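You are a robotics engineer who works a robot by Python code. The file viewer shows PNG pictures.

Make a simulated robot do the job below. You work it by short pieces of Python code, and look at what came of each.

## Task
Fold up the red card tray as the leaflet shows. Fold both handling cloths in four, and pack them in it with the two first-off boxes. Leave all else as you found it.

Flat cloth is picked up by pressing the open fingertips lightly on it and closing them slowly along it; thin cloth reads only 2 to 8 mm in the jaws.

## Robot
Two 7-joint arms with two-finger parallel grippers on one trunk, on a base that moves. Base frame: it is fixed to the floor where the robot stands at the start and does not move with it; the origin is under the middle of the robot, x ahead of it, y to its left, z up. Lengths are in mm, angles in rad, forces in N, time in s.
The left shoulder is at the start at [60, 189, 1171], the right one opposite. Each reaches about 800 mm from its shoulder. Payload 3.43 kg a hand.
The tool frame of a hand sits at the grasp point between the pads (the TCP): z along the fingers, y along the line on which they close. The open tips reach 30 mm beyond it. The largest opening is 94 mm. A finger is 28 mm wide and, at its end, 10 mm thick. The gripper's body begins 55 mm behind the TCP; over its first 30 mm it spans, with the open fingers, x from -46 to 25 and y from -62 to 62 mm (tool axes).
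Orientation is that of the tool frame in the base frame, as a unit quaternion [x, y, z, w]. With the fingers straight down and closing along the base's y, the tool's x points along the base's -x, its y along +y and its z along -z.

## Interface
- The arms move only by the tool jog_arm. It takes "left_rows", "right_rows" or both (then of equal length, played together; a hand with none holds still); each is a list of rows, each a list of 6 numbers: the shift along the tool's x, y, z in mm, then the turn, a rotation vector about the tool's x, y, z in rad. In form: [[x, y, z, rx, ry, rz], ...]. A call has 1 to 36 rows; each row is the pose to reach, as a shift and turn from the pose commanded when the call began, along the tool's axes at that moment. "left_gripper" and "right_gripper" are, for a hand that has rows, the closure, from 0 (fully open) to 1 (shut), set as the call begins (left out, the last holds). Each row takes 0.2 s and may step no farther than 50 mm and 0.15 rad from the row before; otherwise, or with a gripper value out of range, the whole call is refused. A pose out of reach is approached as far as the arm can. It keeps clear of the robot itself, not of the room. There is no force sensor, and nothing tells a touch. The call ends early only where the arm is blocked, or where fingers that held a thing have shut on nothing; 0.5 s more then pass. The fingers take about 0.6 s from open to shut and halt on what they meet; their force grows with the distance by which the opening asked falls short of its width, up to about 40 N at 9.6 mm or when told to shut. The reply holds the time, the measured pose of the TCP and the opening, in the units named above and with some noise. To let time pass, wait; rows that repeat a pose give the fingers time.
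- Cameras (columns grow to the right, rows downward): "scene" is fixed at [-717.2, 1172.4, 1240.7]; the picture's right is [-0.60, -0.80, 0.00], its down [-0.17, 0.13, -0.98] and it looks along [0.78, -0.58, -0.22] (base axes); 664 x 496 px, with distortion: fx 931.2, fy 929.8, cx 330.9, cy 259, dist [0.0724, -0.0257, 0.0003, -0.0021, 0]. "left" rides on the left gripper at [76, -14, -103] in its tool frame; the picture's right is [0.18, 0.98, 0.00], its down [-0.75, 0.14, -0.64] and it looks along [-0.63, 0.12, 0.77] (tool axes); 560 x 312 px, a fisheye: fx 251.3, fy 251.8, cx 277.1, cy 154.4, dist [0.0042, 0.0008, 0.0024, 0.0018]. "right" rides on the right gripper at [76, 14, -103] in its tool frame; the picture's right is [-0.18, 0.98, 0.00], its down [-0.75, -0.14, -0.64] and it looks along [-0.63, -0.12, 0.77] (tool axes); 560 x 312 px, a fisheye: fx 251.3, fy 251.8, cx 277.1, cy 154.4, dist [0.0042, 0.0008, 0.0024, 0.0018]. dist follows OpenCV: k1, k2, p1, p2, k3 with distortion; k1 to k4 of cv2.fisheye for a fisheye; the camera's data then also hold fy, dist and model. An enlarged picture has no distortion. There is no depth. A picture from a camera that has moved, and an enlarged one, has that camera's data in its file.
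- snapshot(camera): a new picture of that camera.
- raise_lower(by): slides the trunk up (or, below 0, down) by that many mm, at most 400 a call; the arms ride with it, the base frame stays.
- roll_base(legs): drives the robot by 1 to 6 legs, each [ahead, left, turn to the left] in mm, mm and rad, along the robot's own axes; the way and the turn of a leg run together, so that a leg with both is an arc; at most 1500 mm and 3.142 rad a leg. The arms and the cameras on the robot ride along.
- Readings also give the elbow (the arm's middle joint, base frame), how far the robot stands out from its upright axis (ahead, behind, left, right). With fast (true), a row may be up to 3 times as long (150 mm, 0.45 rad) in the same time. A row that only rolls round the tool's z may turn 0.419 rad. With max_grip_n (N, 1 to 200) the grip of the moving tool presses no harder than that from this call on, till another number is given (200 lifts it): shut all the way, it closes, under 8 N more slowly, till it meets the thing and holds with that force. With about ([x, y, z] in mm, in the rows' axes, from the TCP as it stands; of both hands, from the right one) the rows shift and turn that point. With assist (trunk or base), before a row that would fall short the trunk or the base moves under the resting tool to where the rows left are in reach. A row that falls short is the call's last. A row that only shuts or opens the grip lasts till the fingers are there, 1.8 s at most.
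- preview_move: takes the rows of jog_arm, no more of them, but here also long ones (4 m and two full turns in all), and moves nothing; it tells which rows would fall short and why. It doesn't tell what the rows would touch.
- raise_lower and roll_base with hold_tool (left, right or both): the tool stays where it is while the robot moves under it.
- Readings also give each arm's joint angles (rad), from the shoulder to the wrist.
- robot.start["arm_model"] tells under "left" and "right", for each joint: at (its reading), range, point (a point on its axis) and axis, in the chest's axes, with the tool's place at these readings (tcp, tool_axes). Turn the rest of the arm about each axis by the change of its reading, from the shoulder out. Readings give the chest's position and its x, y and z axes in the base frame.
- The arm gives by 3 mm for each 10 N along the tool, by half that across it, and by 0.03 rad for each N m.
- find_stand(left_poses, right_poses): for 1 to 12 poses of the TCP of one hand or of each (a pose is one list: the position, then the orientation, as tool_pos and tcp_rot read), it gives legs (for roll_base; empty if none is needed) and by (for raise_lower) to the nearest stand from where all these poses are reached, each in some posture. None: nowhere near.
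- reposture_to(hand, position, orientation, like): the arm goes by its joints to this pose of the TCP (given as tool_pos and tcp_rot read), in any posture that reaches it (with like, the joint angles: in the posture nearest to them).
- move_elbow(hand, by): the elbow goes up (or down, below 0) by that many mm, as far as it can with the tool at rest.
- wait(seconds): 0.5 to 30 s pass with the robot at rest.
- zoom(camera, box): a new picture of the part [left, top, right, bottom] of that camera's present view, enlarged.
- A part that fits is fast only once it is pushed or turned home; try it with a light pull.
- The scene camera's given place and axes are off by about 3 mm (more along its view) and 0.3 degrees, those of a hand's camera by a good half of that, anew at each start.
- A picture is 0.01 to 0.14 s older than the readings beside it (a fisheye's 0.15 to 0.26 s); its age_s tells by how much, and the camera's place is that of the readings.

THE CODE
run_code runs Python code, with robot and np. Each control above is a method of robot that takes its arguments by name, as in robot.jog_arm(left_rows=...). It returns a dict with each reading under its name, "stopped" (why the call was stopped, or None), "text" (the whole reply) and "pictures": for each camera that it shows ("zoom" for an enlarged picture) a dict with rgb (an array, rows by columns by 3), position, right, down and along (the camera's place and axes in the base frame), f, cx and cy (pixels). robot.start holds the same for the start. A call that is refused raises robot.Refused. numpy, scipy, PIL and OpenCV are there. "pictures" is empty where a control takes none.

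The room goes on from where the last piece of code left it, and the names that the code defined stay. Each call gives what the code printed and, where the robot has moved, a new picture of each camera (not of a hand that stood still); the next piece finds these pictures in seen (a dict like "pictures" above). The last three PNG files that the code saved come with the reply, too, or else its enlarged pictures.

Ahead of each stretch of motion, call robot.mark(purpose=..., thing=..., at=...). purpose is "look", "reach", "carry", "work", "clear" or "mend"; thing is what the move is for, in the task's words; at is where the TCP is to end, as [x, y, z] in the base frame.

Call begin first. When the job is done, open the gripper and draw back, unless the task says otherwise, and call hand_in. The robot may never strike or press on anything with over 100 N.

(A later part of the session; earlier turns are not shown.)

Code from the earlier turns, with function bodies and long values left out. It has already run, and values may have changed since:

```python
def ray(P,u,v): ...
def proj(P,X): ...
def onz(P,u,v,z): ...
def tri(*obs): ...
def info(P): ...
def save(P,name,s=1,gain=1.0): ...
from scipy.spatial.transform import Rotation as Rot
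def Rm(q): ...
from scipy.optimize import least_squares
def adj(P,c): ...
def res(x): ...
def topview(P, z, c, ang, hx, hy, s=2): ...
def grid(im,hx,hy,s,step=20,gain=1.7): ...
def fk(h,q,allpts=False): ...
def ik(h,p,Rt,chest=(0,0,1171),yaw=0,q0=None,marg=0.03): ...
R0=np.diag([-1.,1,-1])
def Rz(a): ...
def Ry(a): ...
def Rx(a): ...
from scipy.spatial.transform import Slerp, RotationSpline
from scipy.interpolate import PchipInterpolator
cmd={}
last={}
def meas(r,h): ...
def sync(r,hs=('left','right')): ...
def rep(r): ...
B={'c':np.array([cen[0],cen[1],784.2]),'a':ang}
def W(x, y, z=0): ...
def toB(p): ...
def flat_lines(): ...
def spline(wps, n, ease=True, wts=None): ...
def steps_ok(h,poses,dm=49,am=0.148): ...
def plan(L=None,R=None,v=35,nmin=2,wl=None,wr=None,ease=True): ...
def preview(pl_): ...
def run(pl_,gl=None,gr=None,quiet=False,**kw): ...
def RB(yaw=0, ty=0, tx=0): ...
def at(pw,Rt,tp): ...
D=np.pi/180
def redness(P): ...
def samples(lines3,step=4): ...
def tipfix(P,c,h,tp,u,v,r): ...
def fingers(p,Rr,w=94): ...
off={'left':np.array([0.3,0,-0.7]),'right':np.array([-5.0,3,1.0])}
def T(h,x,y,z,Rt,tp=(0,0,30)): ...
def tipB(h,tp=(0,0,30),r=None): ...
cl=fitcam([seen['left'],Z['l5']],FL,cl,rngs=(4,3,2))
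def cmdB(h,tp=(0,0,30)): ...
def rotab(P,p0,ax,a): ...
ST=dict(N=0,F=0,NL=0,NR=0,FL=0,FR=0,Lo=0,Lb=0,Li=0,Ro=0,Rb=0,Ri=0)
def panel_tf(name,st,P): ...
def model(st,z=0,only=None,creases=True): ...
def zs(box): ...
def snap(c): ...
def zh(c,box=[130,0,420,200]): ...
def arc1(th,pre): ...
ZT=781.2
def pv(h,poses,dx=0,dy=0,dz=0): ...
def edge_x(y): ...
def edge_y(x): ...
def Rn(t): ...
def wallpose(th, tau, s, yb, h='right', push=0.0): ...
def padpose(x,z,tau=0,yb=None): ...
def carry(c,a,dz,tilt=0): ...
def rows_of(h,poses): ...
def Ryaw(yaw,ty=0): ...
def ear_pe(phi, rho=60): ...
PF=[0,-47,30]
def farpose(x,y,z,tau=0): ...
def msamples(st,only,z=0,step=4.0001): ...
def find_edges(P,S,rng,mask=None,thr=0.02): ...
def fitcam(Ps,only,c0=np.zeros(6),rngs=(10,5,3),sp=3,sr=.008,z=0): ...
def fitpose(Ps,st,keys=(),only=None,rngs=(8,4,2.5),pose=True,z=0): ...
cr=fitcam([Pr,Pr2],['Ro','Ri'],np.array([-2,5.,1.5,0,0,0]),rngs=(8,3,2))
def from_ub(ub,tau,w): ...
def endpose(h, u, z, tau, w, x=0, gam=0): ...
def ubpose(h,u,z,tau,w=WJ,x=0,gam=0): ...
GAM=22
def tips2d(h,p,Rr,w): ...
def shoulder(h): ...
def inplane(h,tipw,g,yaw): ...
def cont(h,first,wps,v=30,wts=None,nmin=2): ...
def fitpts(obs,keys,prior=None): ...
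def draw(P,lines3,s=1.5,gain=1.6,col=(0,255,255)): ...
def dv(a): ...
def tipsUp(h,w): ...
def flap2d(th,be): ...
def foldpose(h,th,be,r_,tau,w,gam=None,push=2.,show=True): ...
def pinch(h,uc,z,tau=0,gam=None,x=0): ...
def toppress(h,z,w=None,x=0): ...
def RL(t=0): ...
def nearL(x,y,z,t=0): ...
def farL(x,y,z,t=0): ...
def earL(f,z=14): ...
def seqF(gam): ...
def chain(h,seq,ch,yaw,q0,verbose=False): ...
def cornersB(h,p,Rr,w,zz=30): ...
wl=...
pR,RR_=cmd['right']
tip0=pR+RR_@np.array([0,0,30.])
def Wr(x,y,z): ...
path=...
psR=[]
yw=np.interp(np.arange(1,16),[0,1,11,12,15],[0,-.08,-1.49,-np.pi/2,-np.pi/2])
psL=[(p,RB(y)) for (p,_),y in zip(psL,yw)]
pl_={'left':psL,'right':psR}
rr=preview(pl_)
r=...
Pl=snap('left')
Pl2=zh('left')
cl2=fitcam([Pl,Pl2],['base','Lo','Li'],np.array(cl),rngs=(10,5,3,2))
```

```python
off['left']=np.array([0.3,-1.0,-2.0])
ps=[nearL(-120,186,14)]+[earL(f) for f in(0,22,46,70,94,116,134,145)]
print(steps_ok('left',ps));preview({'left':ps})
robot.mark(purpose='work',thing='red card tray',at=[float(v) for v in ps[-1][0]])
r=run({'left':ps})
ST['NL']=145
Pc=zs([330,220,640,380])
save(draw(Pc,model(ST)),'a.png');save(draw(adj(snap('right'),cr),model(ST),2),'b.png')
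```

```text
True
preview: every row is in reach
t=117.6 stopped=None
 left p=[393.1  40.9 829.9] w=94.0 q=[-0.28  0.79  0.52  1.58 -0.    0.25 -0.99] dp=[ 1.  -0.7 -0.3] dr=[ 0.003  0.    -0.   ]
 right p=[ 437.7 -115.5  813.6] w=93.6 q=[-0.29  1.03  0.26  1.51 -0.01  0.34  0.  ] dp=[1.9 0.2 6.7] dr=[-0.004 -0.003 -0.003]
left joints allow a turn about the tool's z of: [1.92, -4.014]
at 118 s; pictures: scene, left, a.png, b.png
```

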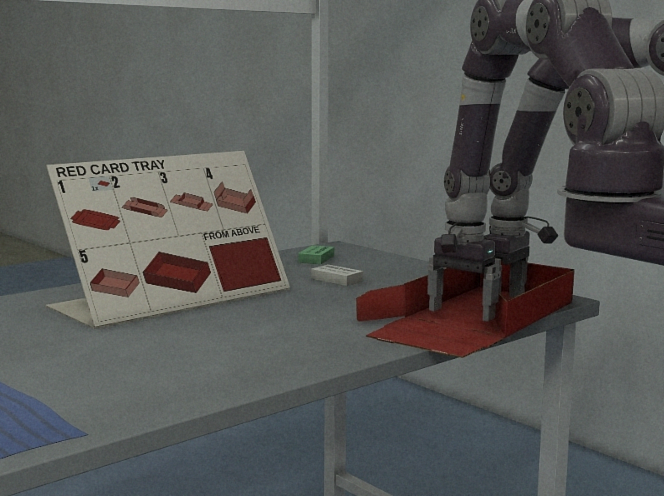

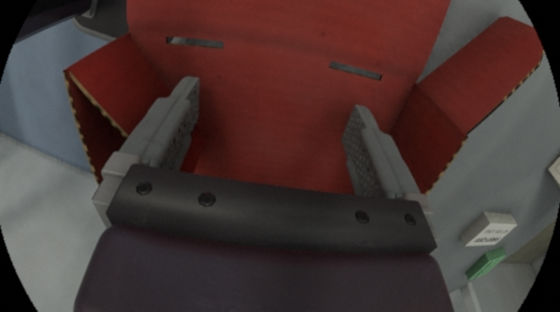

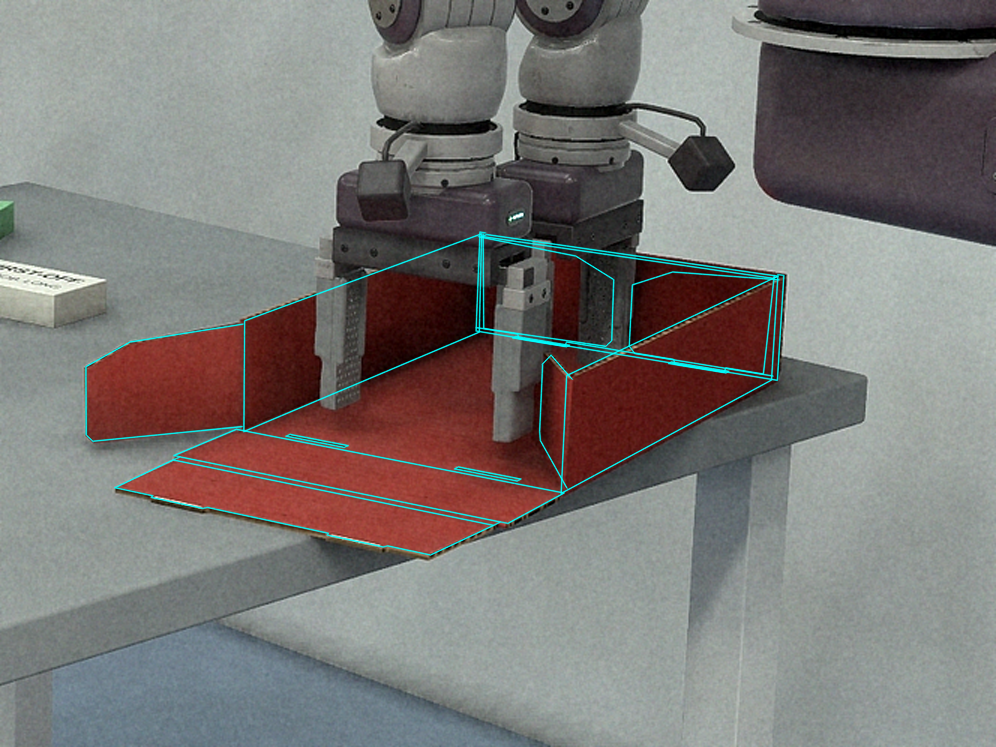

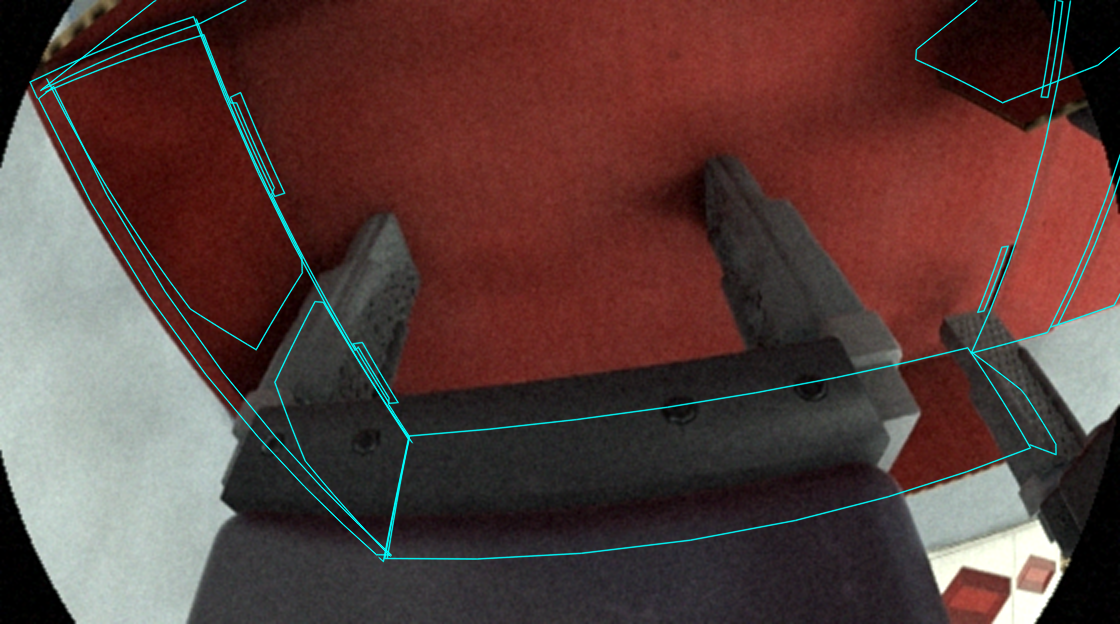

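```python
r=robot.wait(seconds=1.0)
ps=[earL(f,z) for f,z in((128,15),(100,18),(72,26))]+[farL(*p) for p in[(58,192,52),(86,188,76),(120,172,80),(146,164,72),(150,162,48),(147,164,26)]]
print(steps_ok('left',ps));preview({'left':ps})
robot.mark(purpose='reach',thing='red card tray',at=[float(v) for v in ps[-1][0]])
r=run({'left':ps})
ST['NL']=62
Pc=zs([330,220,640,380]);Pl=adj(snap('left'),cl2)
fitpose([Pl],ST,keys=('NL',),pose=False,only=['NL'],rngs=(20,10,5,3),z=-3)
save(draw(Pc,model(ST)),'a.png');save(draw(Pl,model(ST),2),'b.png')
```

```text
True
preview: every row is in reach
t=120.8 stopped=None
 left p=[470.8 126.  841.9] w=94.0 q=[-0.04  0.91  0.4   1.37  0.    0.46 -1.24] dp=[ 1.4  0.1 -0.3] dr=[-0.002  0.001 -0.   ]
 right p=[ 437.8 -115.5  813.6] w=93.6 q=[-0.29  1.03  0.26  1.51 -0.01  0.34  0.  ] dp=[2.  0.2 6.7] dr=[-0.004 -0.003 -0.003]
left joints allow a turn about the tool's z of: [1.745, -4.189]
moved [-0.  0. -0.] {'NL': 73.1} n 32 med 1.66
at 121 s; pictures: scene, left, a.png, b.png
```

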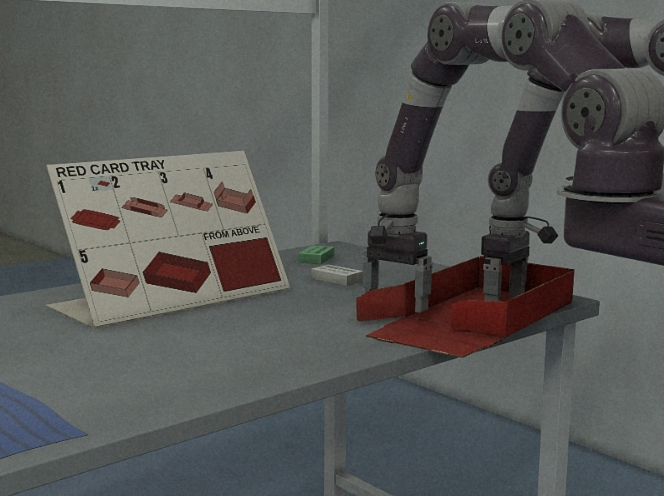

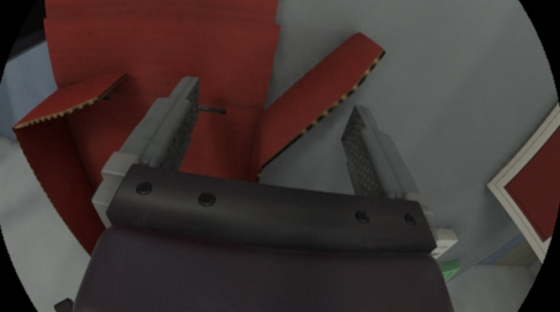

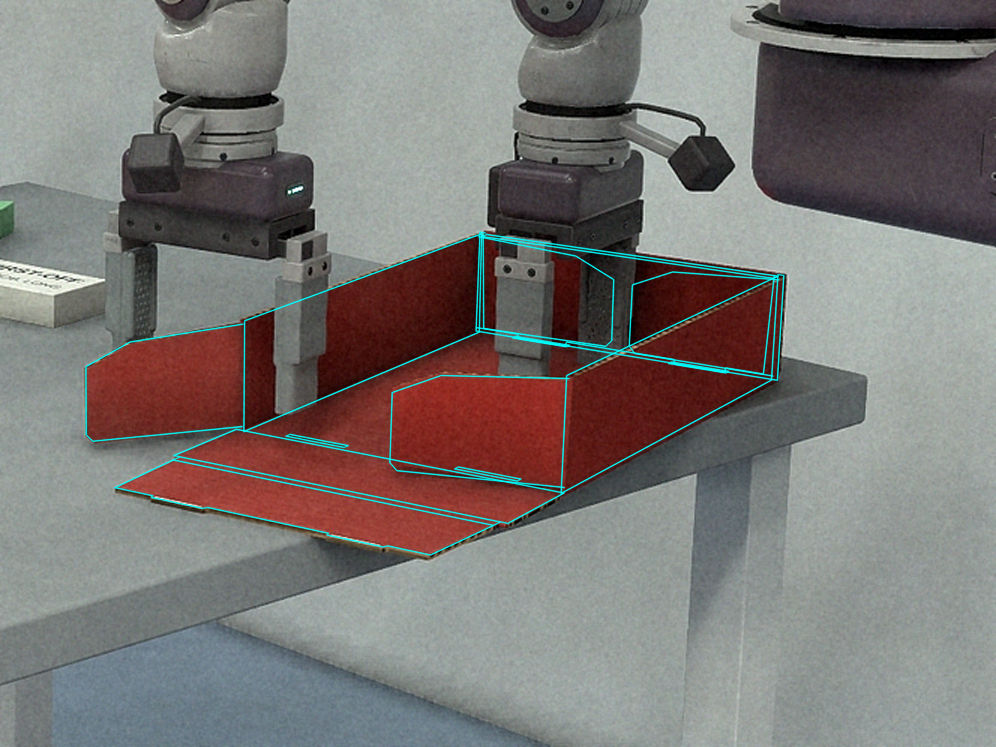

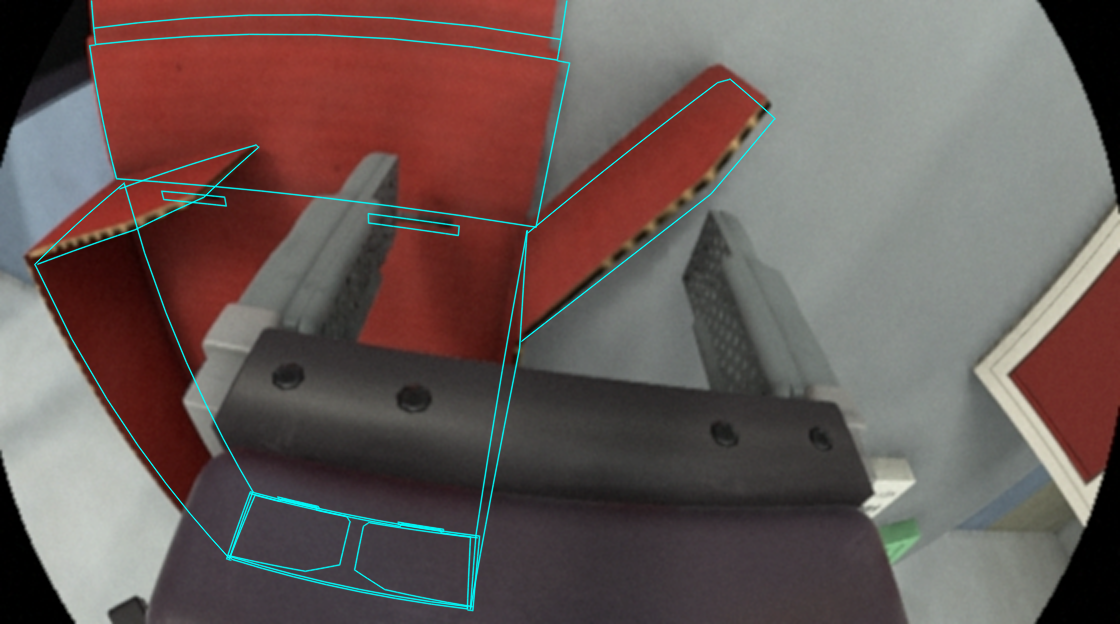

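```python
path=[(128,176,20),(110,192,17),(93,203,15),(75,207,14),(56,197,14),(48,178,14),(47,155,14),(47,133,14),(47,114,14),(47,101,14)]
ps=[farL(*p) for p in path]
print(steps_ok('left',ps));preview({'left':ps})
robot.mark(purpose='work',thing='red card tray',at=[float(v) for v in ps[-1][0]])
r=run({'left':ps})
r=robot.wait(seconds=1.8);last['r']=r
ST.update(NL=142,FL=142)
Pc=zs([330,220,640,380]);Pl=adj(snap('left'),cl2)
save(draw(Pc,model(ST)),'a.png');save(draw(Pl,model(ST),2),'b.png')
```

```text
True
preview: every row is in reach
t=123.4 stopped=None
 left p=[392.9  36.  830.3] w=94.0 q=[-0.29  0.78  0.54  1.57  0.    0.26 -0.98] dp=[ 1.  -0.6  0.1] dr=[ 0.  0. -0.]
 right p=[ 437.8 -115.5  813.6] w=93.6 q=[-0.29  1.03  0.26  1.51 -0.01  0.34  0.  ] dp=[2.  0.2 6.7] dr=[-0.004 -0.003 -0.003]
left joints allow a turn about the tool's z of: [1.92, -3.84]
at 125 s; pictures: scene, left, a.png, b.png
```

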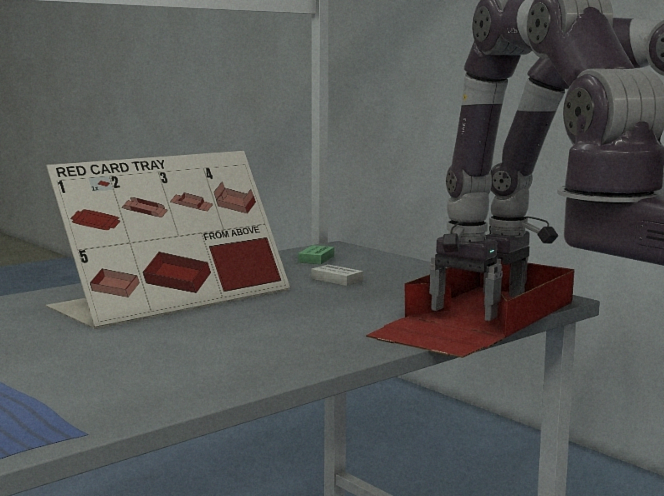

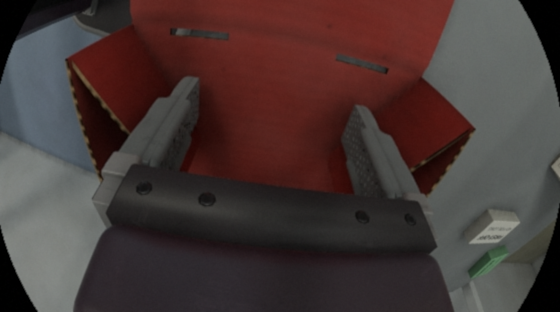

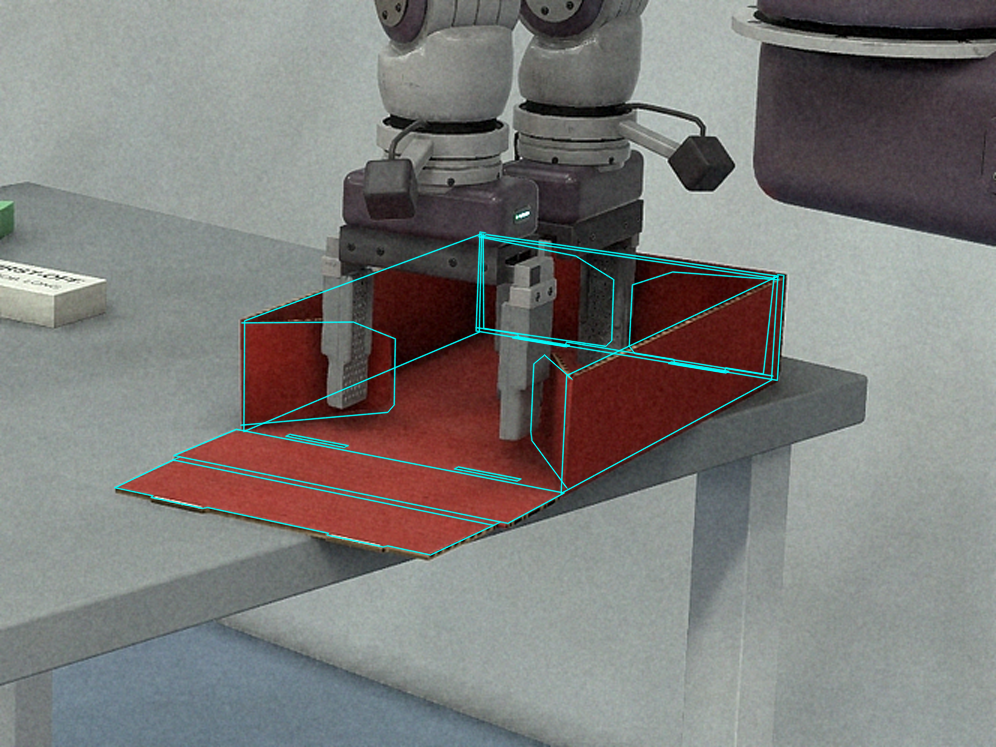

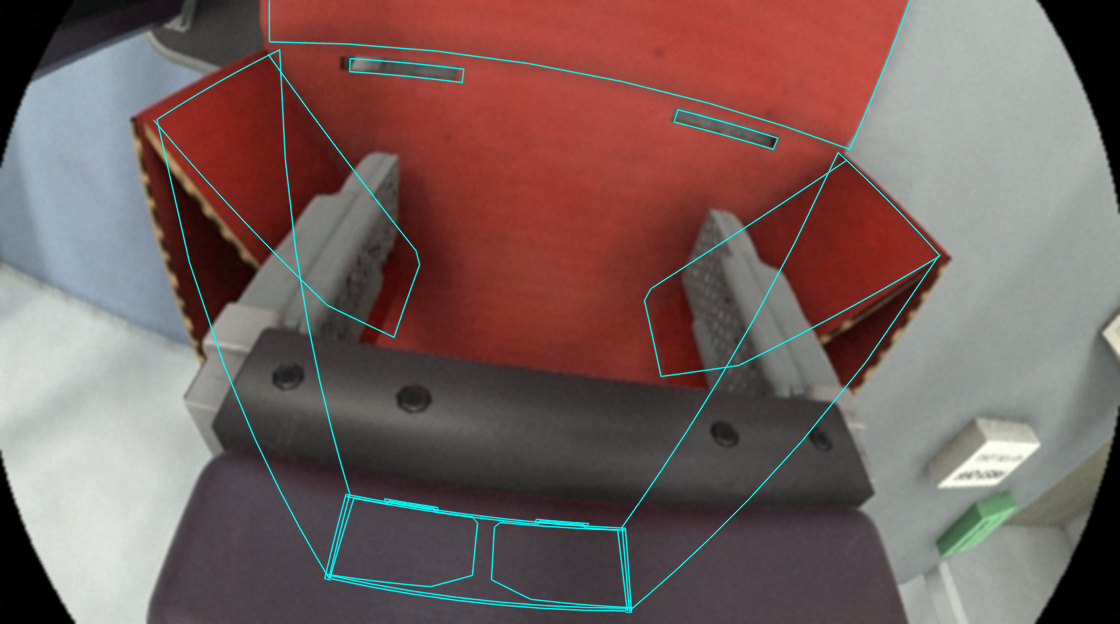

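```python
def handpts(h,p,Rr,w):
    L=[[x,s*(w/2+t),z] for s in(-1,1) for x in(14,-14) for t,z in((0,30),(10,30),(0,2),(16,2),(0,-30),(16,-30),(20,-55))]
    L+=[[x,y,z] for x in(-46,25) for y in(-62,62) for z in(-55,-85)]
    cy=-14 if h=='left' else 14
    L+=[[76+a,cy+b,-103+c] for a in(-22,22) for b in(-22,22) for c in(-30,14)]
    return p+np.array(L,float)@Rr.T
def clear_tab(h,p,Rr,w):
    Q=handpts(h,p,Rr,w)+Rz(B['a'])@off[h]
    dz=Q[:,2]-ZT;dx=edge_x(Q[:,1])-Q[:,0]
    dt=np.where((dz>0)&(dx>0),np.hypot(dz,dx),np.maximum(dz,dx))
    q=np.array([toB(x) for x in Q]);d=np.maximum(np.maximum(np.abs(q[:,0])-95,q[:,1]-277),np.maximum(q[:,2],-3-q[:,2]))
    return round(dt.min(),1),round(d.min(),1)
ps1=[farL(*p) for p in[(47,112,14),(47,136,16),(47,165,22),(46,195,31)]]
tip0=ps1[-1][0]+ps1[-1][1]@np.array([0,0,30.]);yaw0=B['a']-np.pi/2
WJ=40;XF=-82
first=[inplane('left',tip0+f*(W(-26,266,48)-tip0),27*g,yaw0+0.45*g) for f,g in zip([.3,.52,.7,.83,.93,1.],[.1,.28,.46,.64,.82,1.])]
Rb=Rz(B['a'])@Rx(-22*D)@Ry(-26*D)@Rz(-26*D)@R0
wp=[T('left',-58,298,34,Rb),ubpose('left',148,6,42,x=XF,gam=GAM),ubpose('left',144,-20,50,x=XF,gam=GAM),ubpose('left',130,-25,50,x=XF,gam=GAM),ubpose('left',114,-24,50,x=XF,gam=GAM)]
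keep=cmd['left'];cmd['left']=ps1[-1]
ps2=cont('left',first,wp,wts=[175,125,50,25,35]);print(len(ps2),steps_ok('left',ps2))
cmd['left']=keep
for p,Rr in ps2: print(tips2d('left',p,Rr,WJ),clear_tab('left',p,Rr,WJ))
preview({'left':ps1+ps2})
ps3=[ubpose('left',u,z,t,x=x,w=WJ,gam=GAM) for u,z,t,x in[(113,-10,50,XF),(109,12,51,XF),(99,38,52,XF+2),(88,54,53,-68),(72,66,55,-46),(52,75,56,-22),(32,78,58,-6),(14,79,58,0)]]+[endpose('left',u,z,58,WJ,gam=GAM) for u,z in[(26,42),(15,45),(11,46)]]
for p,Rr in ps3: print(tips2d('left',p,Rr,WJ),clear_tab('left',p,Rr,WJ))
preview({'left':ps1+ps2[:-4]+ps2[-1:]+ps3})
```

```text
22 True
[(88, 37), (86, 34), (60, 37), (58, 34)] (np.float64(37.1), np.float64(33.9))
[(106, 42), (98, 34), (78, 43), (71, 36)] (np.float64(38.8), np.float64(34.5))
[(121, 46), (108, 34), (94, 49), (81, 37)] (np.float64(40.5), np.float64(34.4))
[(132, 49), (115, 34), (105, 53), (88, 37)] (np.float64(41.7), np.float64(33.6))
[(141, 52), (119, 33), (115, 57), (93, 38)] (np.float64(42.5), np.float64(32.5))
[(148, 54), (121, 31), (123, 61), (96, 38)] (np.float64(42.9), np.float64(31.2))
[(155, 50), (122, 32), (132, 59), (99, 41)] (np.float64(46.6), np.float64(31.7))
[(162, 47), (123, 32), (141, 57), (102, 43)] (np.float64(48.5), np.float64(31.9))
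[(168, 42), (125, 32), (149, 54), (106, 44)] (np.float64(47.6), np.float64(32.0))
[(173, 37), (126, 32), (157, 50), (110, 45)] (np.float64(46.7), np.float64(32.0))
[(178, 32), (128, 32), (165, 46), (115, 46)] (np.float64(47.2), np.float64(31.8))
[(183, 26), (130, 32), (173, 41), (120, 46)] (np.float64(46.7), np.float64(30.7))
[(186, 21), (132, 31), (180, 35), (125, 46)] (np.float64(44.2), np.float64(29.6))
[(190, 12), (135, 30), (186, 26), (132, 44)] (np.float64(40.4), np.float64(26.9))
[(193, 1), (140, 26), (192, 14), (139, 38)] (np.float64(38.3), np.float64(21.4))
[(195, -12), (145, 19), (198, 0), (147, 30)] (np.float64(40.1), np.float64(19.0))
[(195, -25), (148, 12), (200, -16), (153, 21)] (np.float64(42.1), np.float64(13.5))
[(192, -39), (148, 3), (199, -31), (155, 10)] (np.float64(38.1), np.float64(13.8))
[(187, -57), (146, -13), (194, -50), (154, -6)] (np.float64(35.6), np.float64(12.1))
[(179, -68), (141, -22), (187, -62), (149, -16)] (np.float64(34.4), np.float64(14.6))
[(164, -71), (125, -25), (172, -64), (133, -18)] (np.float64(30.9), np.float64(7.4))
[(153, -70), (114, -24), (161, -63), (122, -17)] (np.float64(28.3), np.float64(-0.3))
preview: every row is in reach
[(152, -56), (113, -10), (160, -49), (121, -3)] (np.float64(28.1), np.float64(0.3))
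[(147, -35), (109, 12), (155, -28), (117, 19)] (np.float64(31.8), np.float64(4.2))
[(136, -9), (99, 38), (144, -3), (107, 44)] (np.float64(31.1), np.float64(-1.4))
[(124, 6), (88, 54), (132, 12), (96, 60)] (np.float64(23.0), np.float64(6.1))
[(106, 17), (72, 66), (115, 23), (81, 72)] (np.float64(24.8), np.float64(16.9))
[(86, 25), (52, 75), (94, 31), (61, 81)] (np.float64(28.3), np.float64(25.3))
[(64, 27), (32, 78), (73, 33), (41, 84)] (np.float64(30.1), np.float64(27.1))
[(46, 28), (14, 79), (55, 34), (23, 85)] (np.float64(31.1), np.float64(28.1))
[(31, 34), (0, 84), (40, 39), (8, 90)] (np.float64(36.5), np.float64(33.5))
[(20, 37), (-11, 87), (29, 42), (-3, 93)] (np.float64(39.5), np.float64(36.5))
[(16, 38), (-15, 88), (25, 43), (-7, 94)] (np.float64(40.5), np.float64(37.5))
preview: every row is in reach
at 125 s; pictures: scene
```

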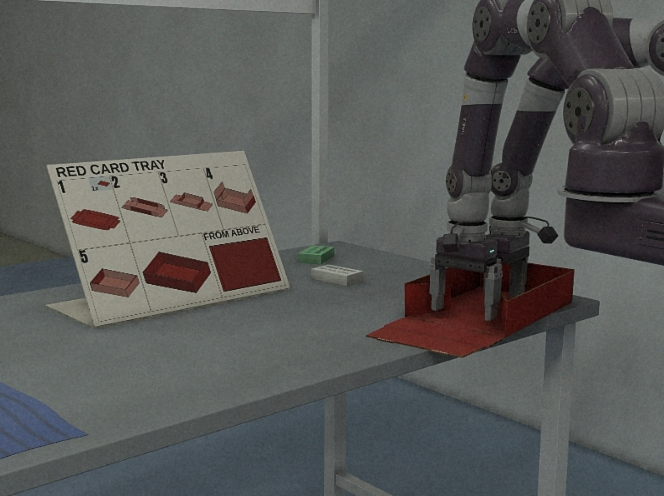

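```python
robot.mark(purpose='clear',thing='red card tray',at=[float(v) for v in ps1[-1][0]])
r=run({'left':ps1},quiet=True)
ps2[-1]=ubpose('left',115,-27,50,x=XF,gam=GAM)
ps2b=ps2
robot.mark(purpose='reach',thing='red card tray',at=[float(v) for v in ps2b[-1][0]])
r=run({'left':ps2b},gl=1-WJ/94)
ST.update(NL=80,FL=76)
Pc=zs([330,220,640,380]);Pl=adj(snap('left'),cl2)
save(draw(Pc,model(ST)+fingers(*meas(r,'left'),WJ)),'a.png');save(draw(Pl,model(ST),2),'b.png');save(draw(adj(snap('right'),cr),model(ST),2),'c.png')
```

```text
t=131.1 stopped=None
 left p=[257.4 208.3 758.1] w=39.2 q=[ 1.03  1.26  0.59  1.73 -1.47 -0.9   0.71] dp=[0.7 2.  0.6] dr=[ 0.001  0.001 -0.003]
 right p=[ 437.9 -115.5  813.7] w=93.6 q=[-0.28  1.03  0.26  1.51 -0.01  0.34  0.  ] dp=[2.1 0.2 6.8] dr=[-0.003 -0.005 -0.003]
left joints allow a turn about the tool's z of: [4.189, -2.269]
at 131 s; pictures: scene, left, a.png, b.png, c.png
```

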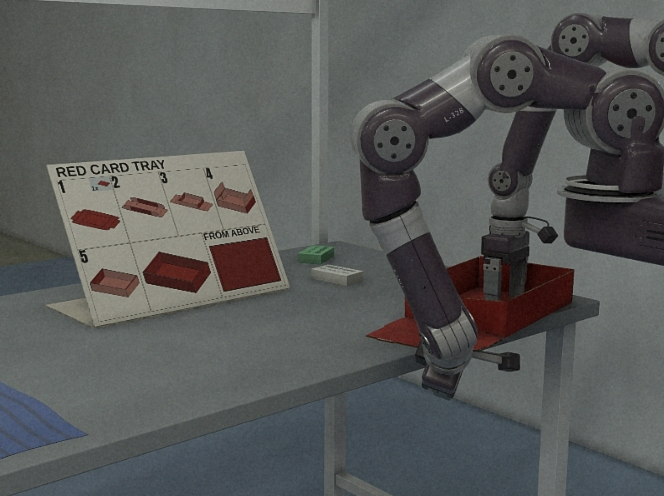

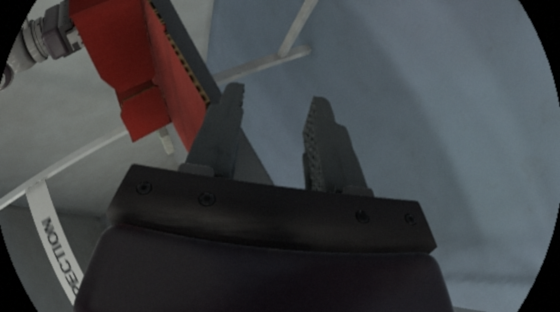

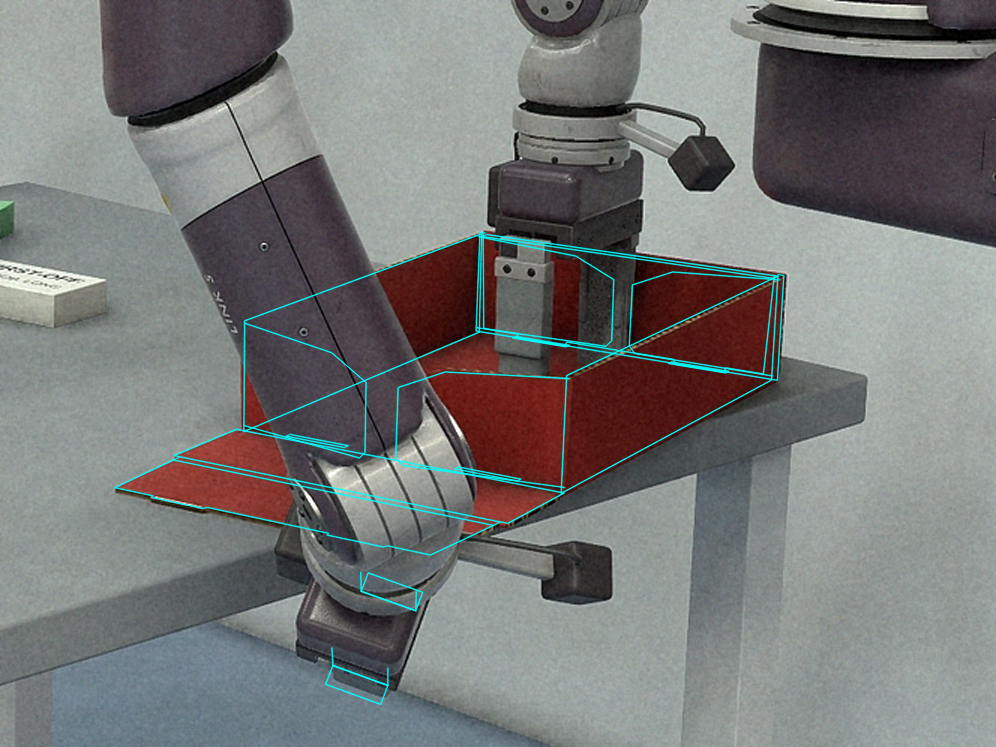

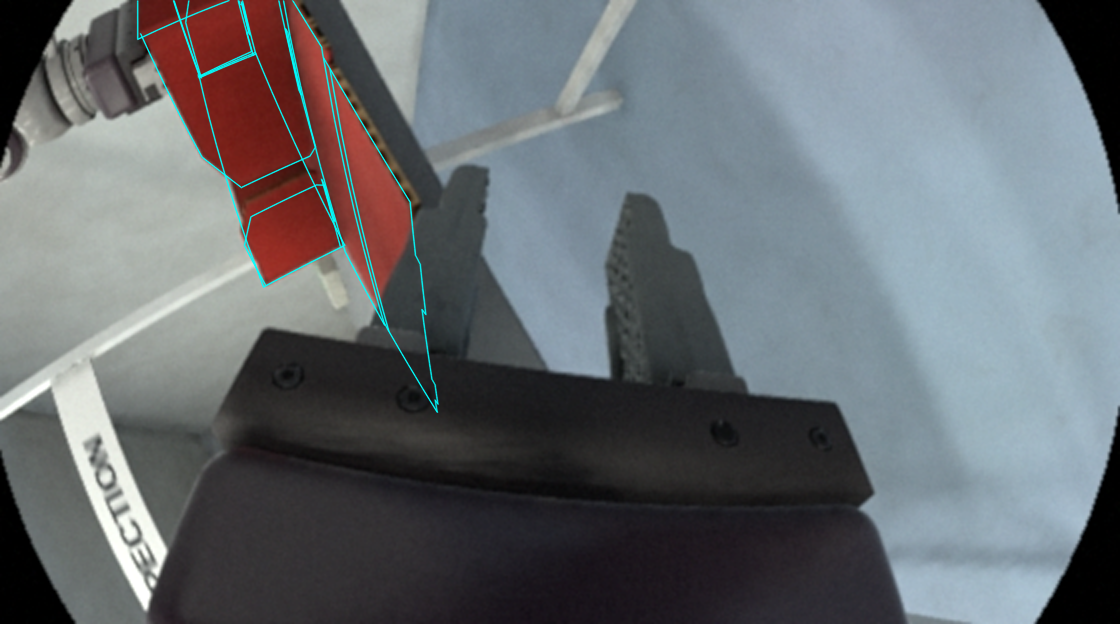

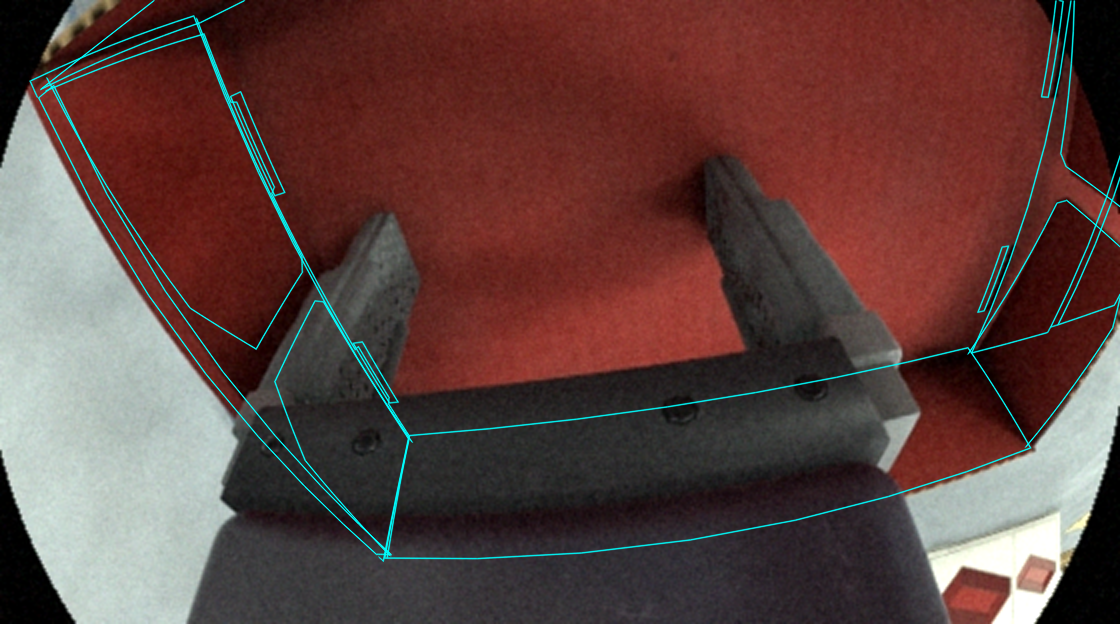

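```python
print(steps_ok('left',ps3));preview({'left':ps3})
robot.mark(purpose='work',thing='red card tray',at=[float(v) for v in ps3[-1][0]])
r=run({'left':ps3})
ST.update(Lo=91,Lb=15,Li=15,NL=92,FL=92)
Pc=zs([330,220,640,380]);Pl=adj(snap('left'),cl2)
print(tipsUp('left',WJ))
save(draw(Pc,model(ST)),'a.png');save(draw(Pl,model(ST),2),'b.png');save(draw(adj(snap('right'),cr),model(ST),2),'c.png')
```

```text
True
preview: every row is in reach
t=133.8 stopped=None
 left p=[374.5 106.  866.8] w=39.6 q=[ 0.4   0.96  0.56  1.95 -1.08 -1.19  1.02] dp=[1.3 1.5 0.1] dr=[ 0.004 -0.004  0.   ]
 right p=[ 439.6 -114.8  813.5] w=94.0 q=[-0.28  1.03  0.26  1.5  -0.01  0.34  0.  ] dp=[3.8 0.9 6.6] dr=[-0.003 -0.008 -0.005]
left joints allow a turn about the tool's z of: [4.363, -1.92]
[(np.float64(-9.2), np.float64(79.9)), (np.float64(12.1), np.float64(46.1))]
at 134 s; pictures: scene, left, a.png, b.png, c.png
```

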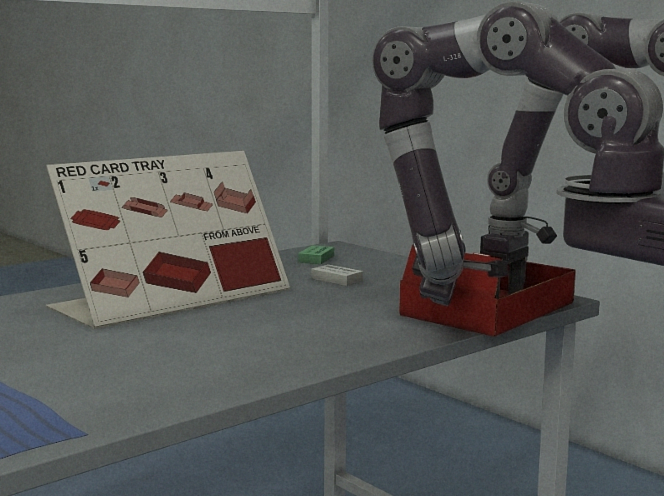

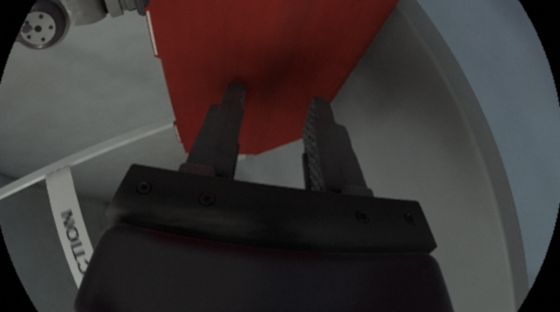

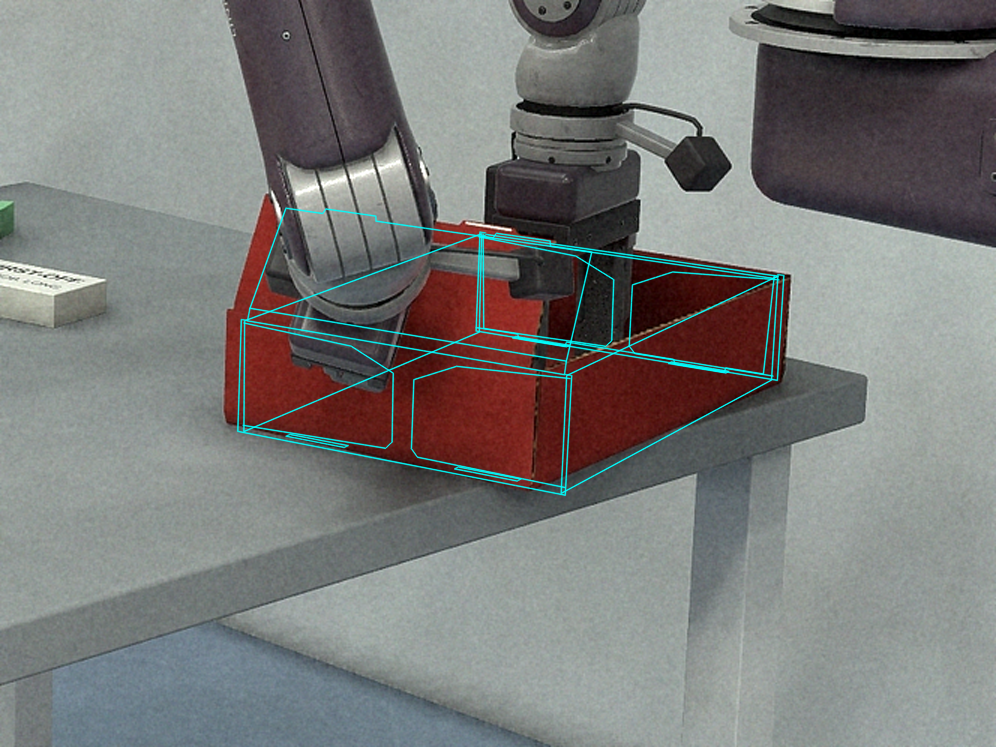

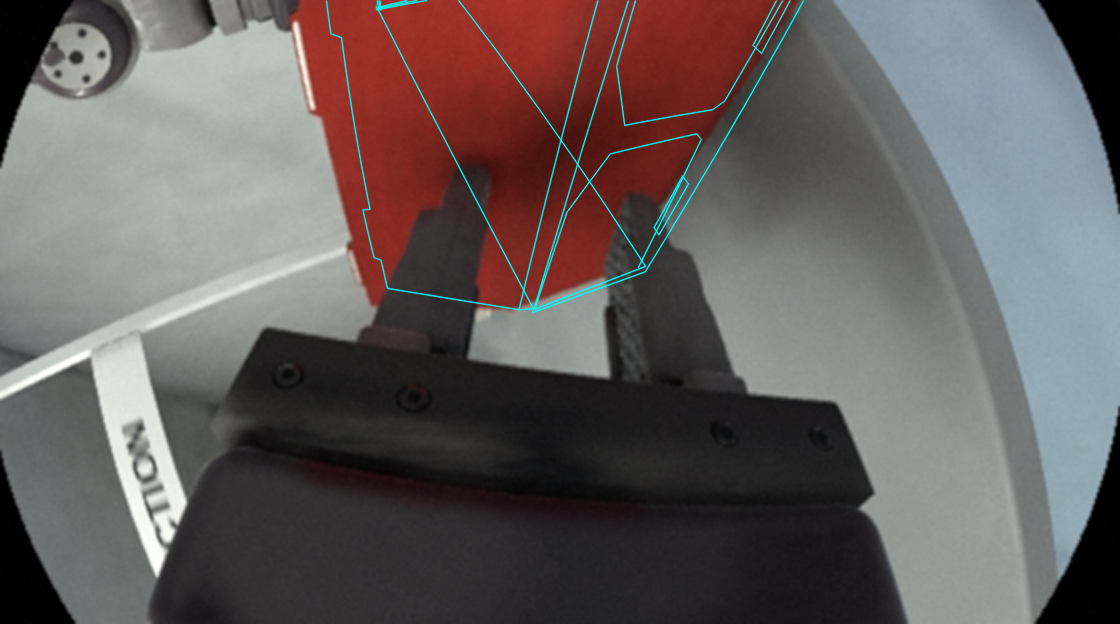

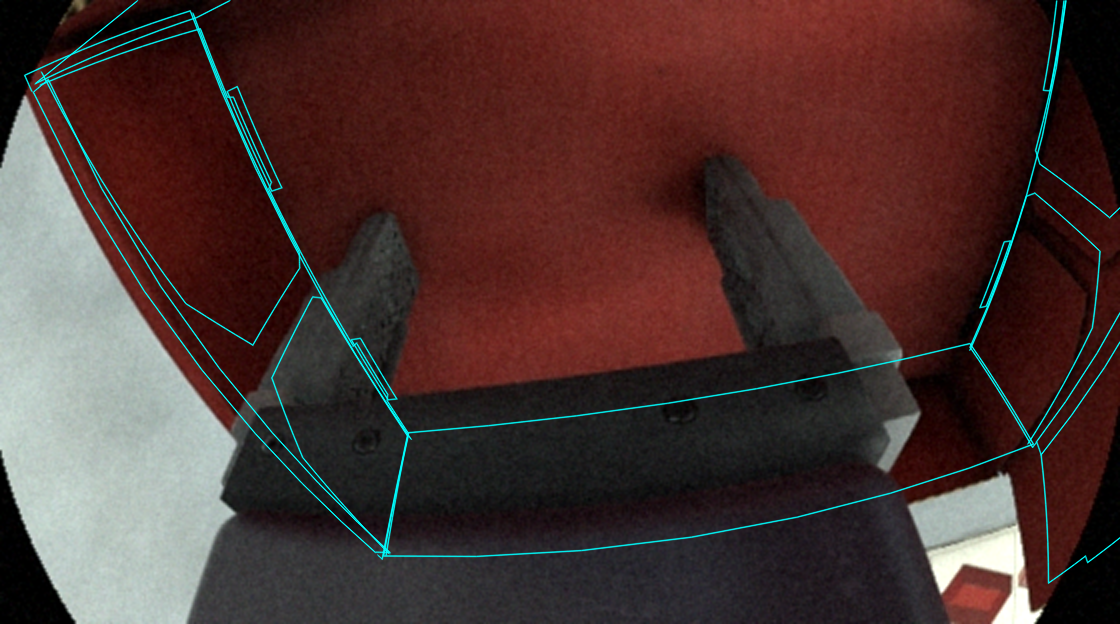

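```python
Bold=dict(c=B['c'].copy(),a=B['a'])
piv=W(-3,-55,0);da=-0.08
B['c']=piv+Rz(da)@(B['c']-piv)+[2,1,0];B['a']+=da
ST.update(Lo=92,Lb=12,Li=3,NL=92,FL=92)
Pc=zs([380,240,600,350]);Pl=adj(snap('left'),cl2);Pr=adj(snap('right'),cr)
save(draw(Pc,model(ST,z=-3)),'a.png');save(draw(Pl,model(ST,z=-3),2),'b.png');save(draw(Pr,model(ST),2),'c.png')
```

```text
at 134 s; pictures: a.png, b.png, c.png
```

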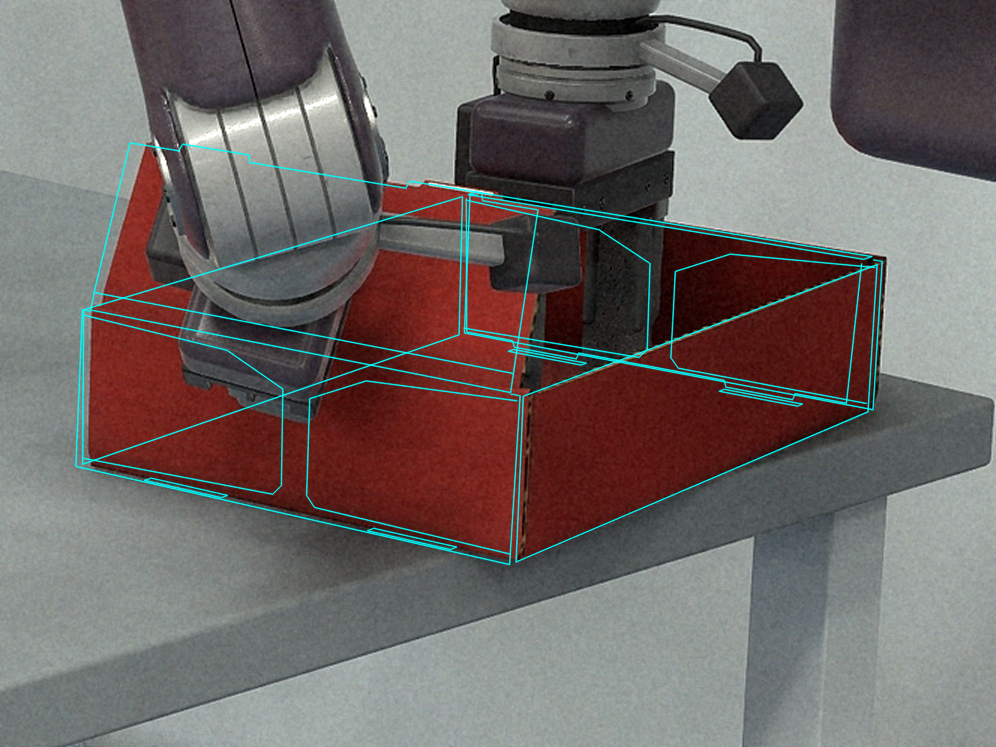

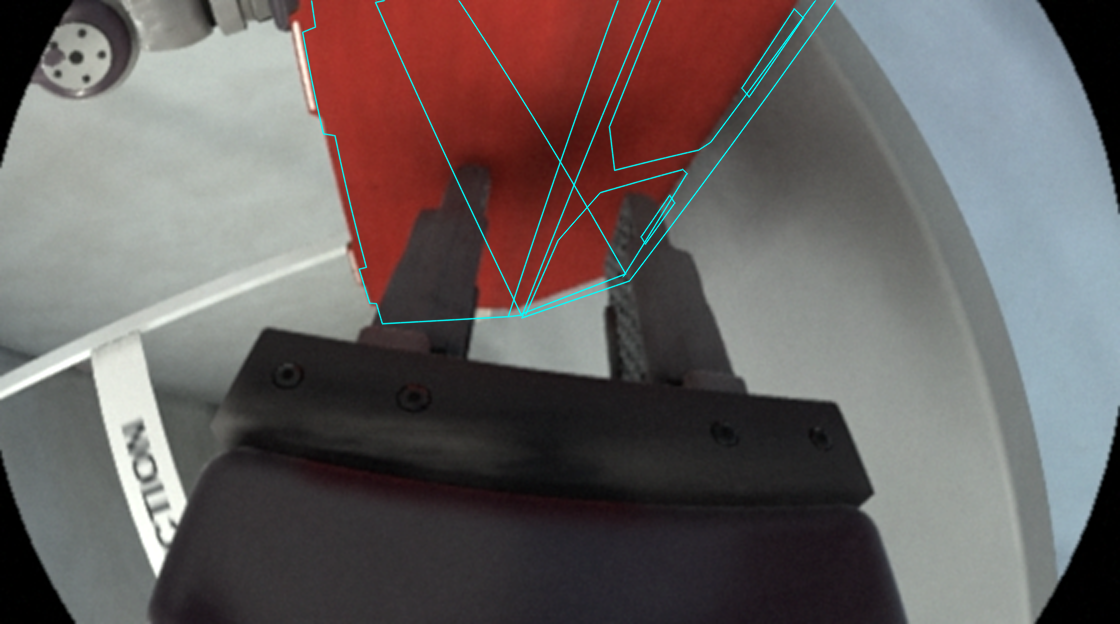

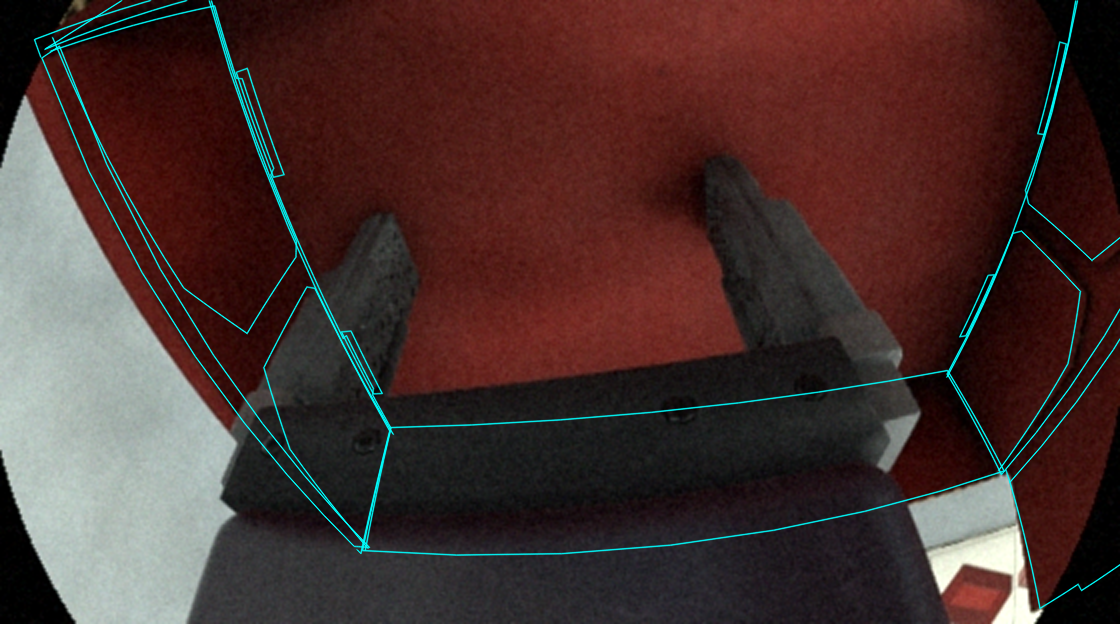

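```python
def fitall(obs,keys,pose=True,wts=None):
    st0=dict(ST);c0=B['c'].copy();a0=B['a']
    def f(x):
        st=dict(st0);st.update(zip(keys,x[3:]));o=[]
        B['c']=c0+[x[0],x[1],0];B['a']=a0+x[2]*D
        for P,n,pt,uv in obs:
            X=W(*panel_tf(n,st,[pt])[0]);dist=np.linalg.norm(X-P['position'])
            o+=list((proj(P,X)[0]-np.array(uv))*dist/P['f'])
        return np.r_[o,0.02*(x[3:]-np.array([st0[k] for k in keys])),x[:3]*(0.01 if pose else 1e3)]
    s=least_squares(f,np.r_[0,0,0,[st0[k] for k in keys]],loss='soft_l1');f(s.x);ST.update({k:float(v) for k,v in zip(keys,s.x[3:])})
    print(s.x.round(1),keys,'res mm',s.fun[:2*len(obs)].round(1))
PA=zs([390,260,510,350]);PB=zs([490,250,610,340]);PL=adj(zh('left',[120,0,420,200]),cl2)
save(PA,'a.png',1.5,2);save(PB,'b.png',1.5,2);save(PL,'c.png',1.5,1.8)
```

```text
at 134 s; pictures: a.png, b.png, c.png
```

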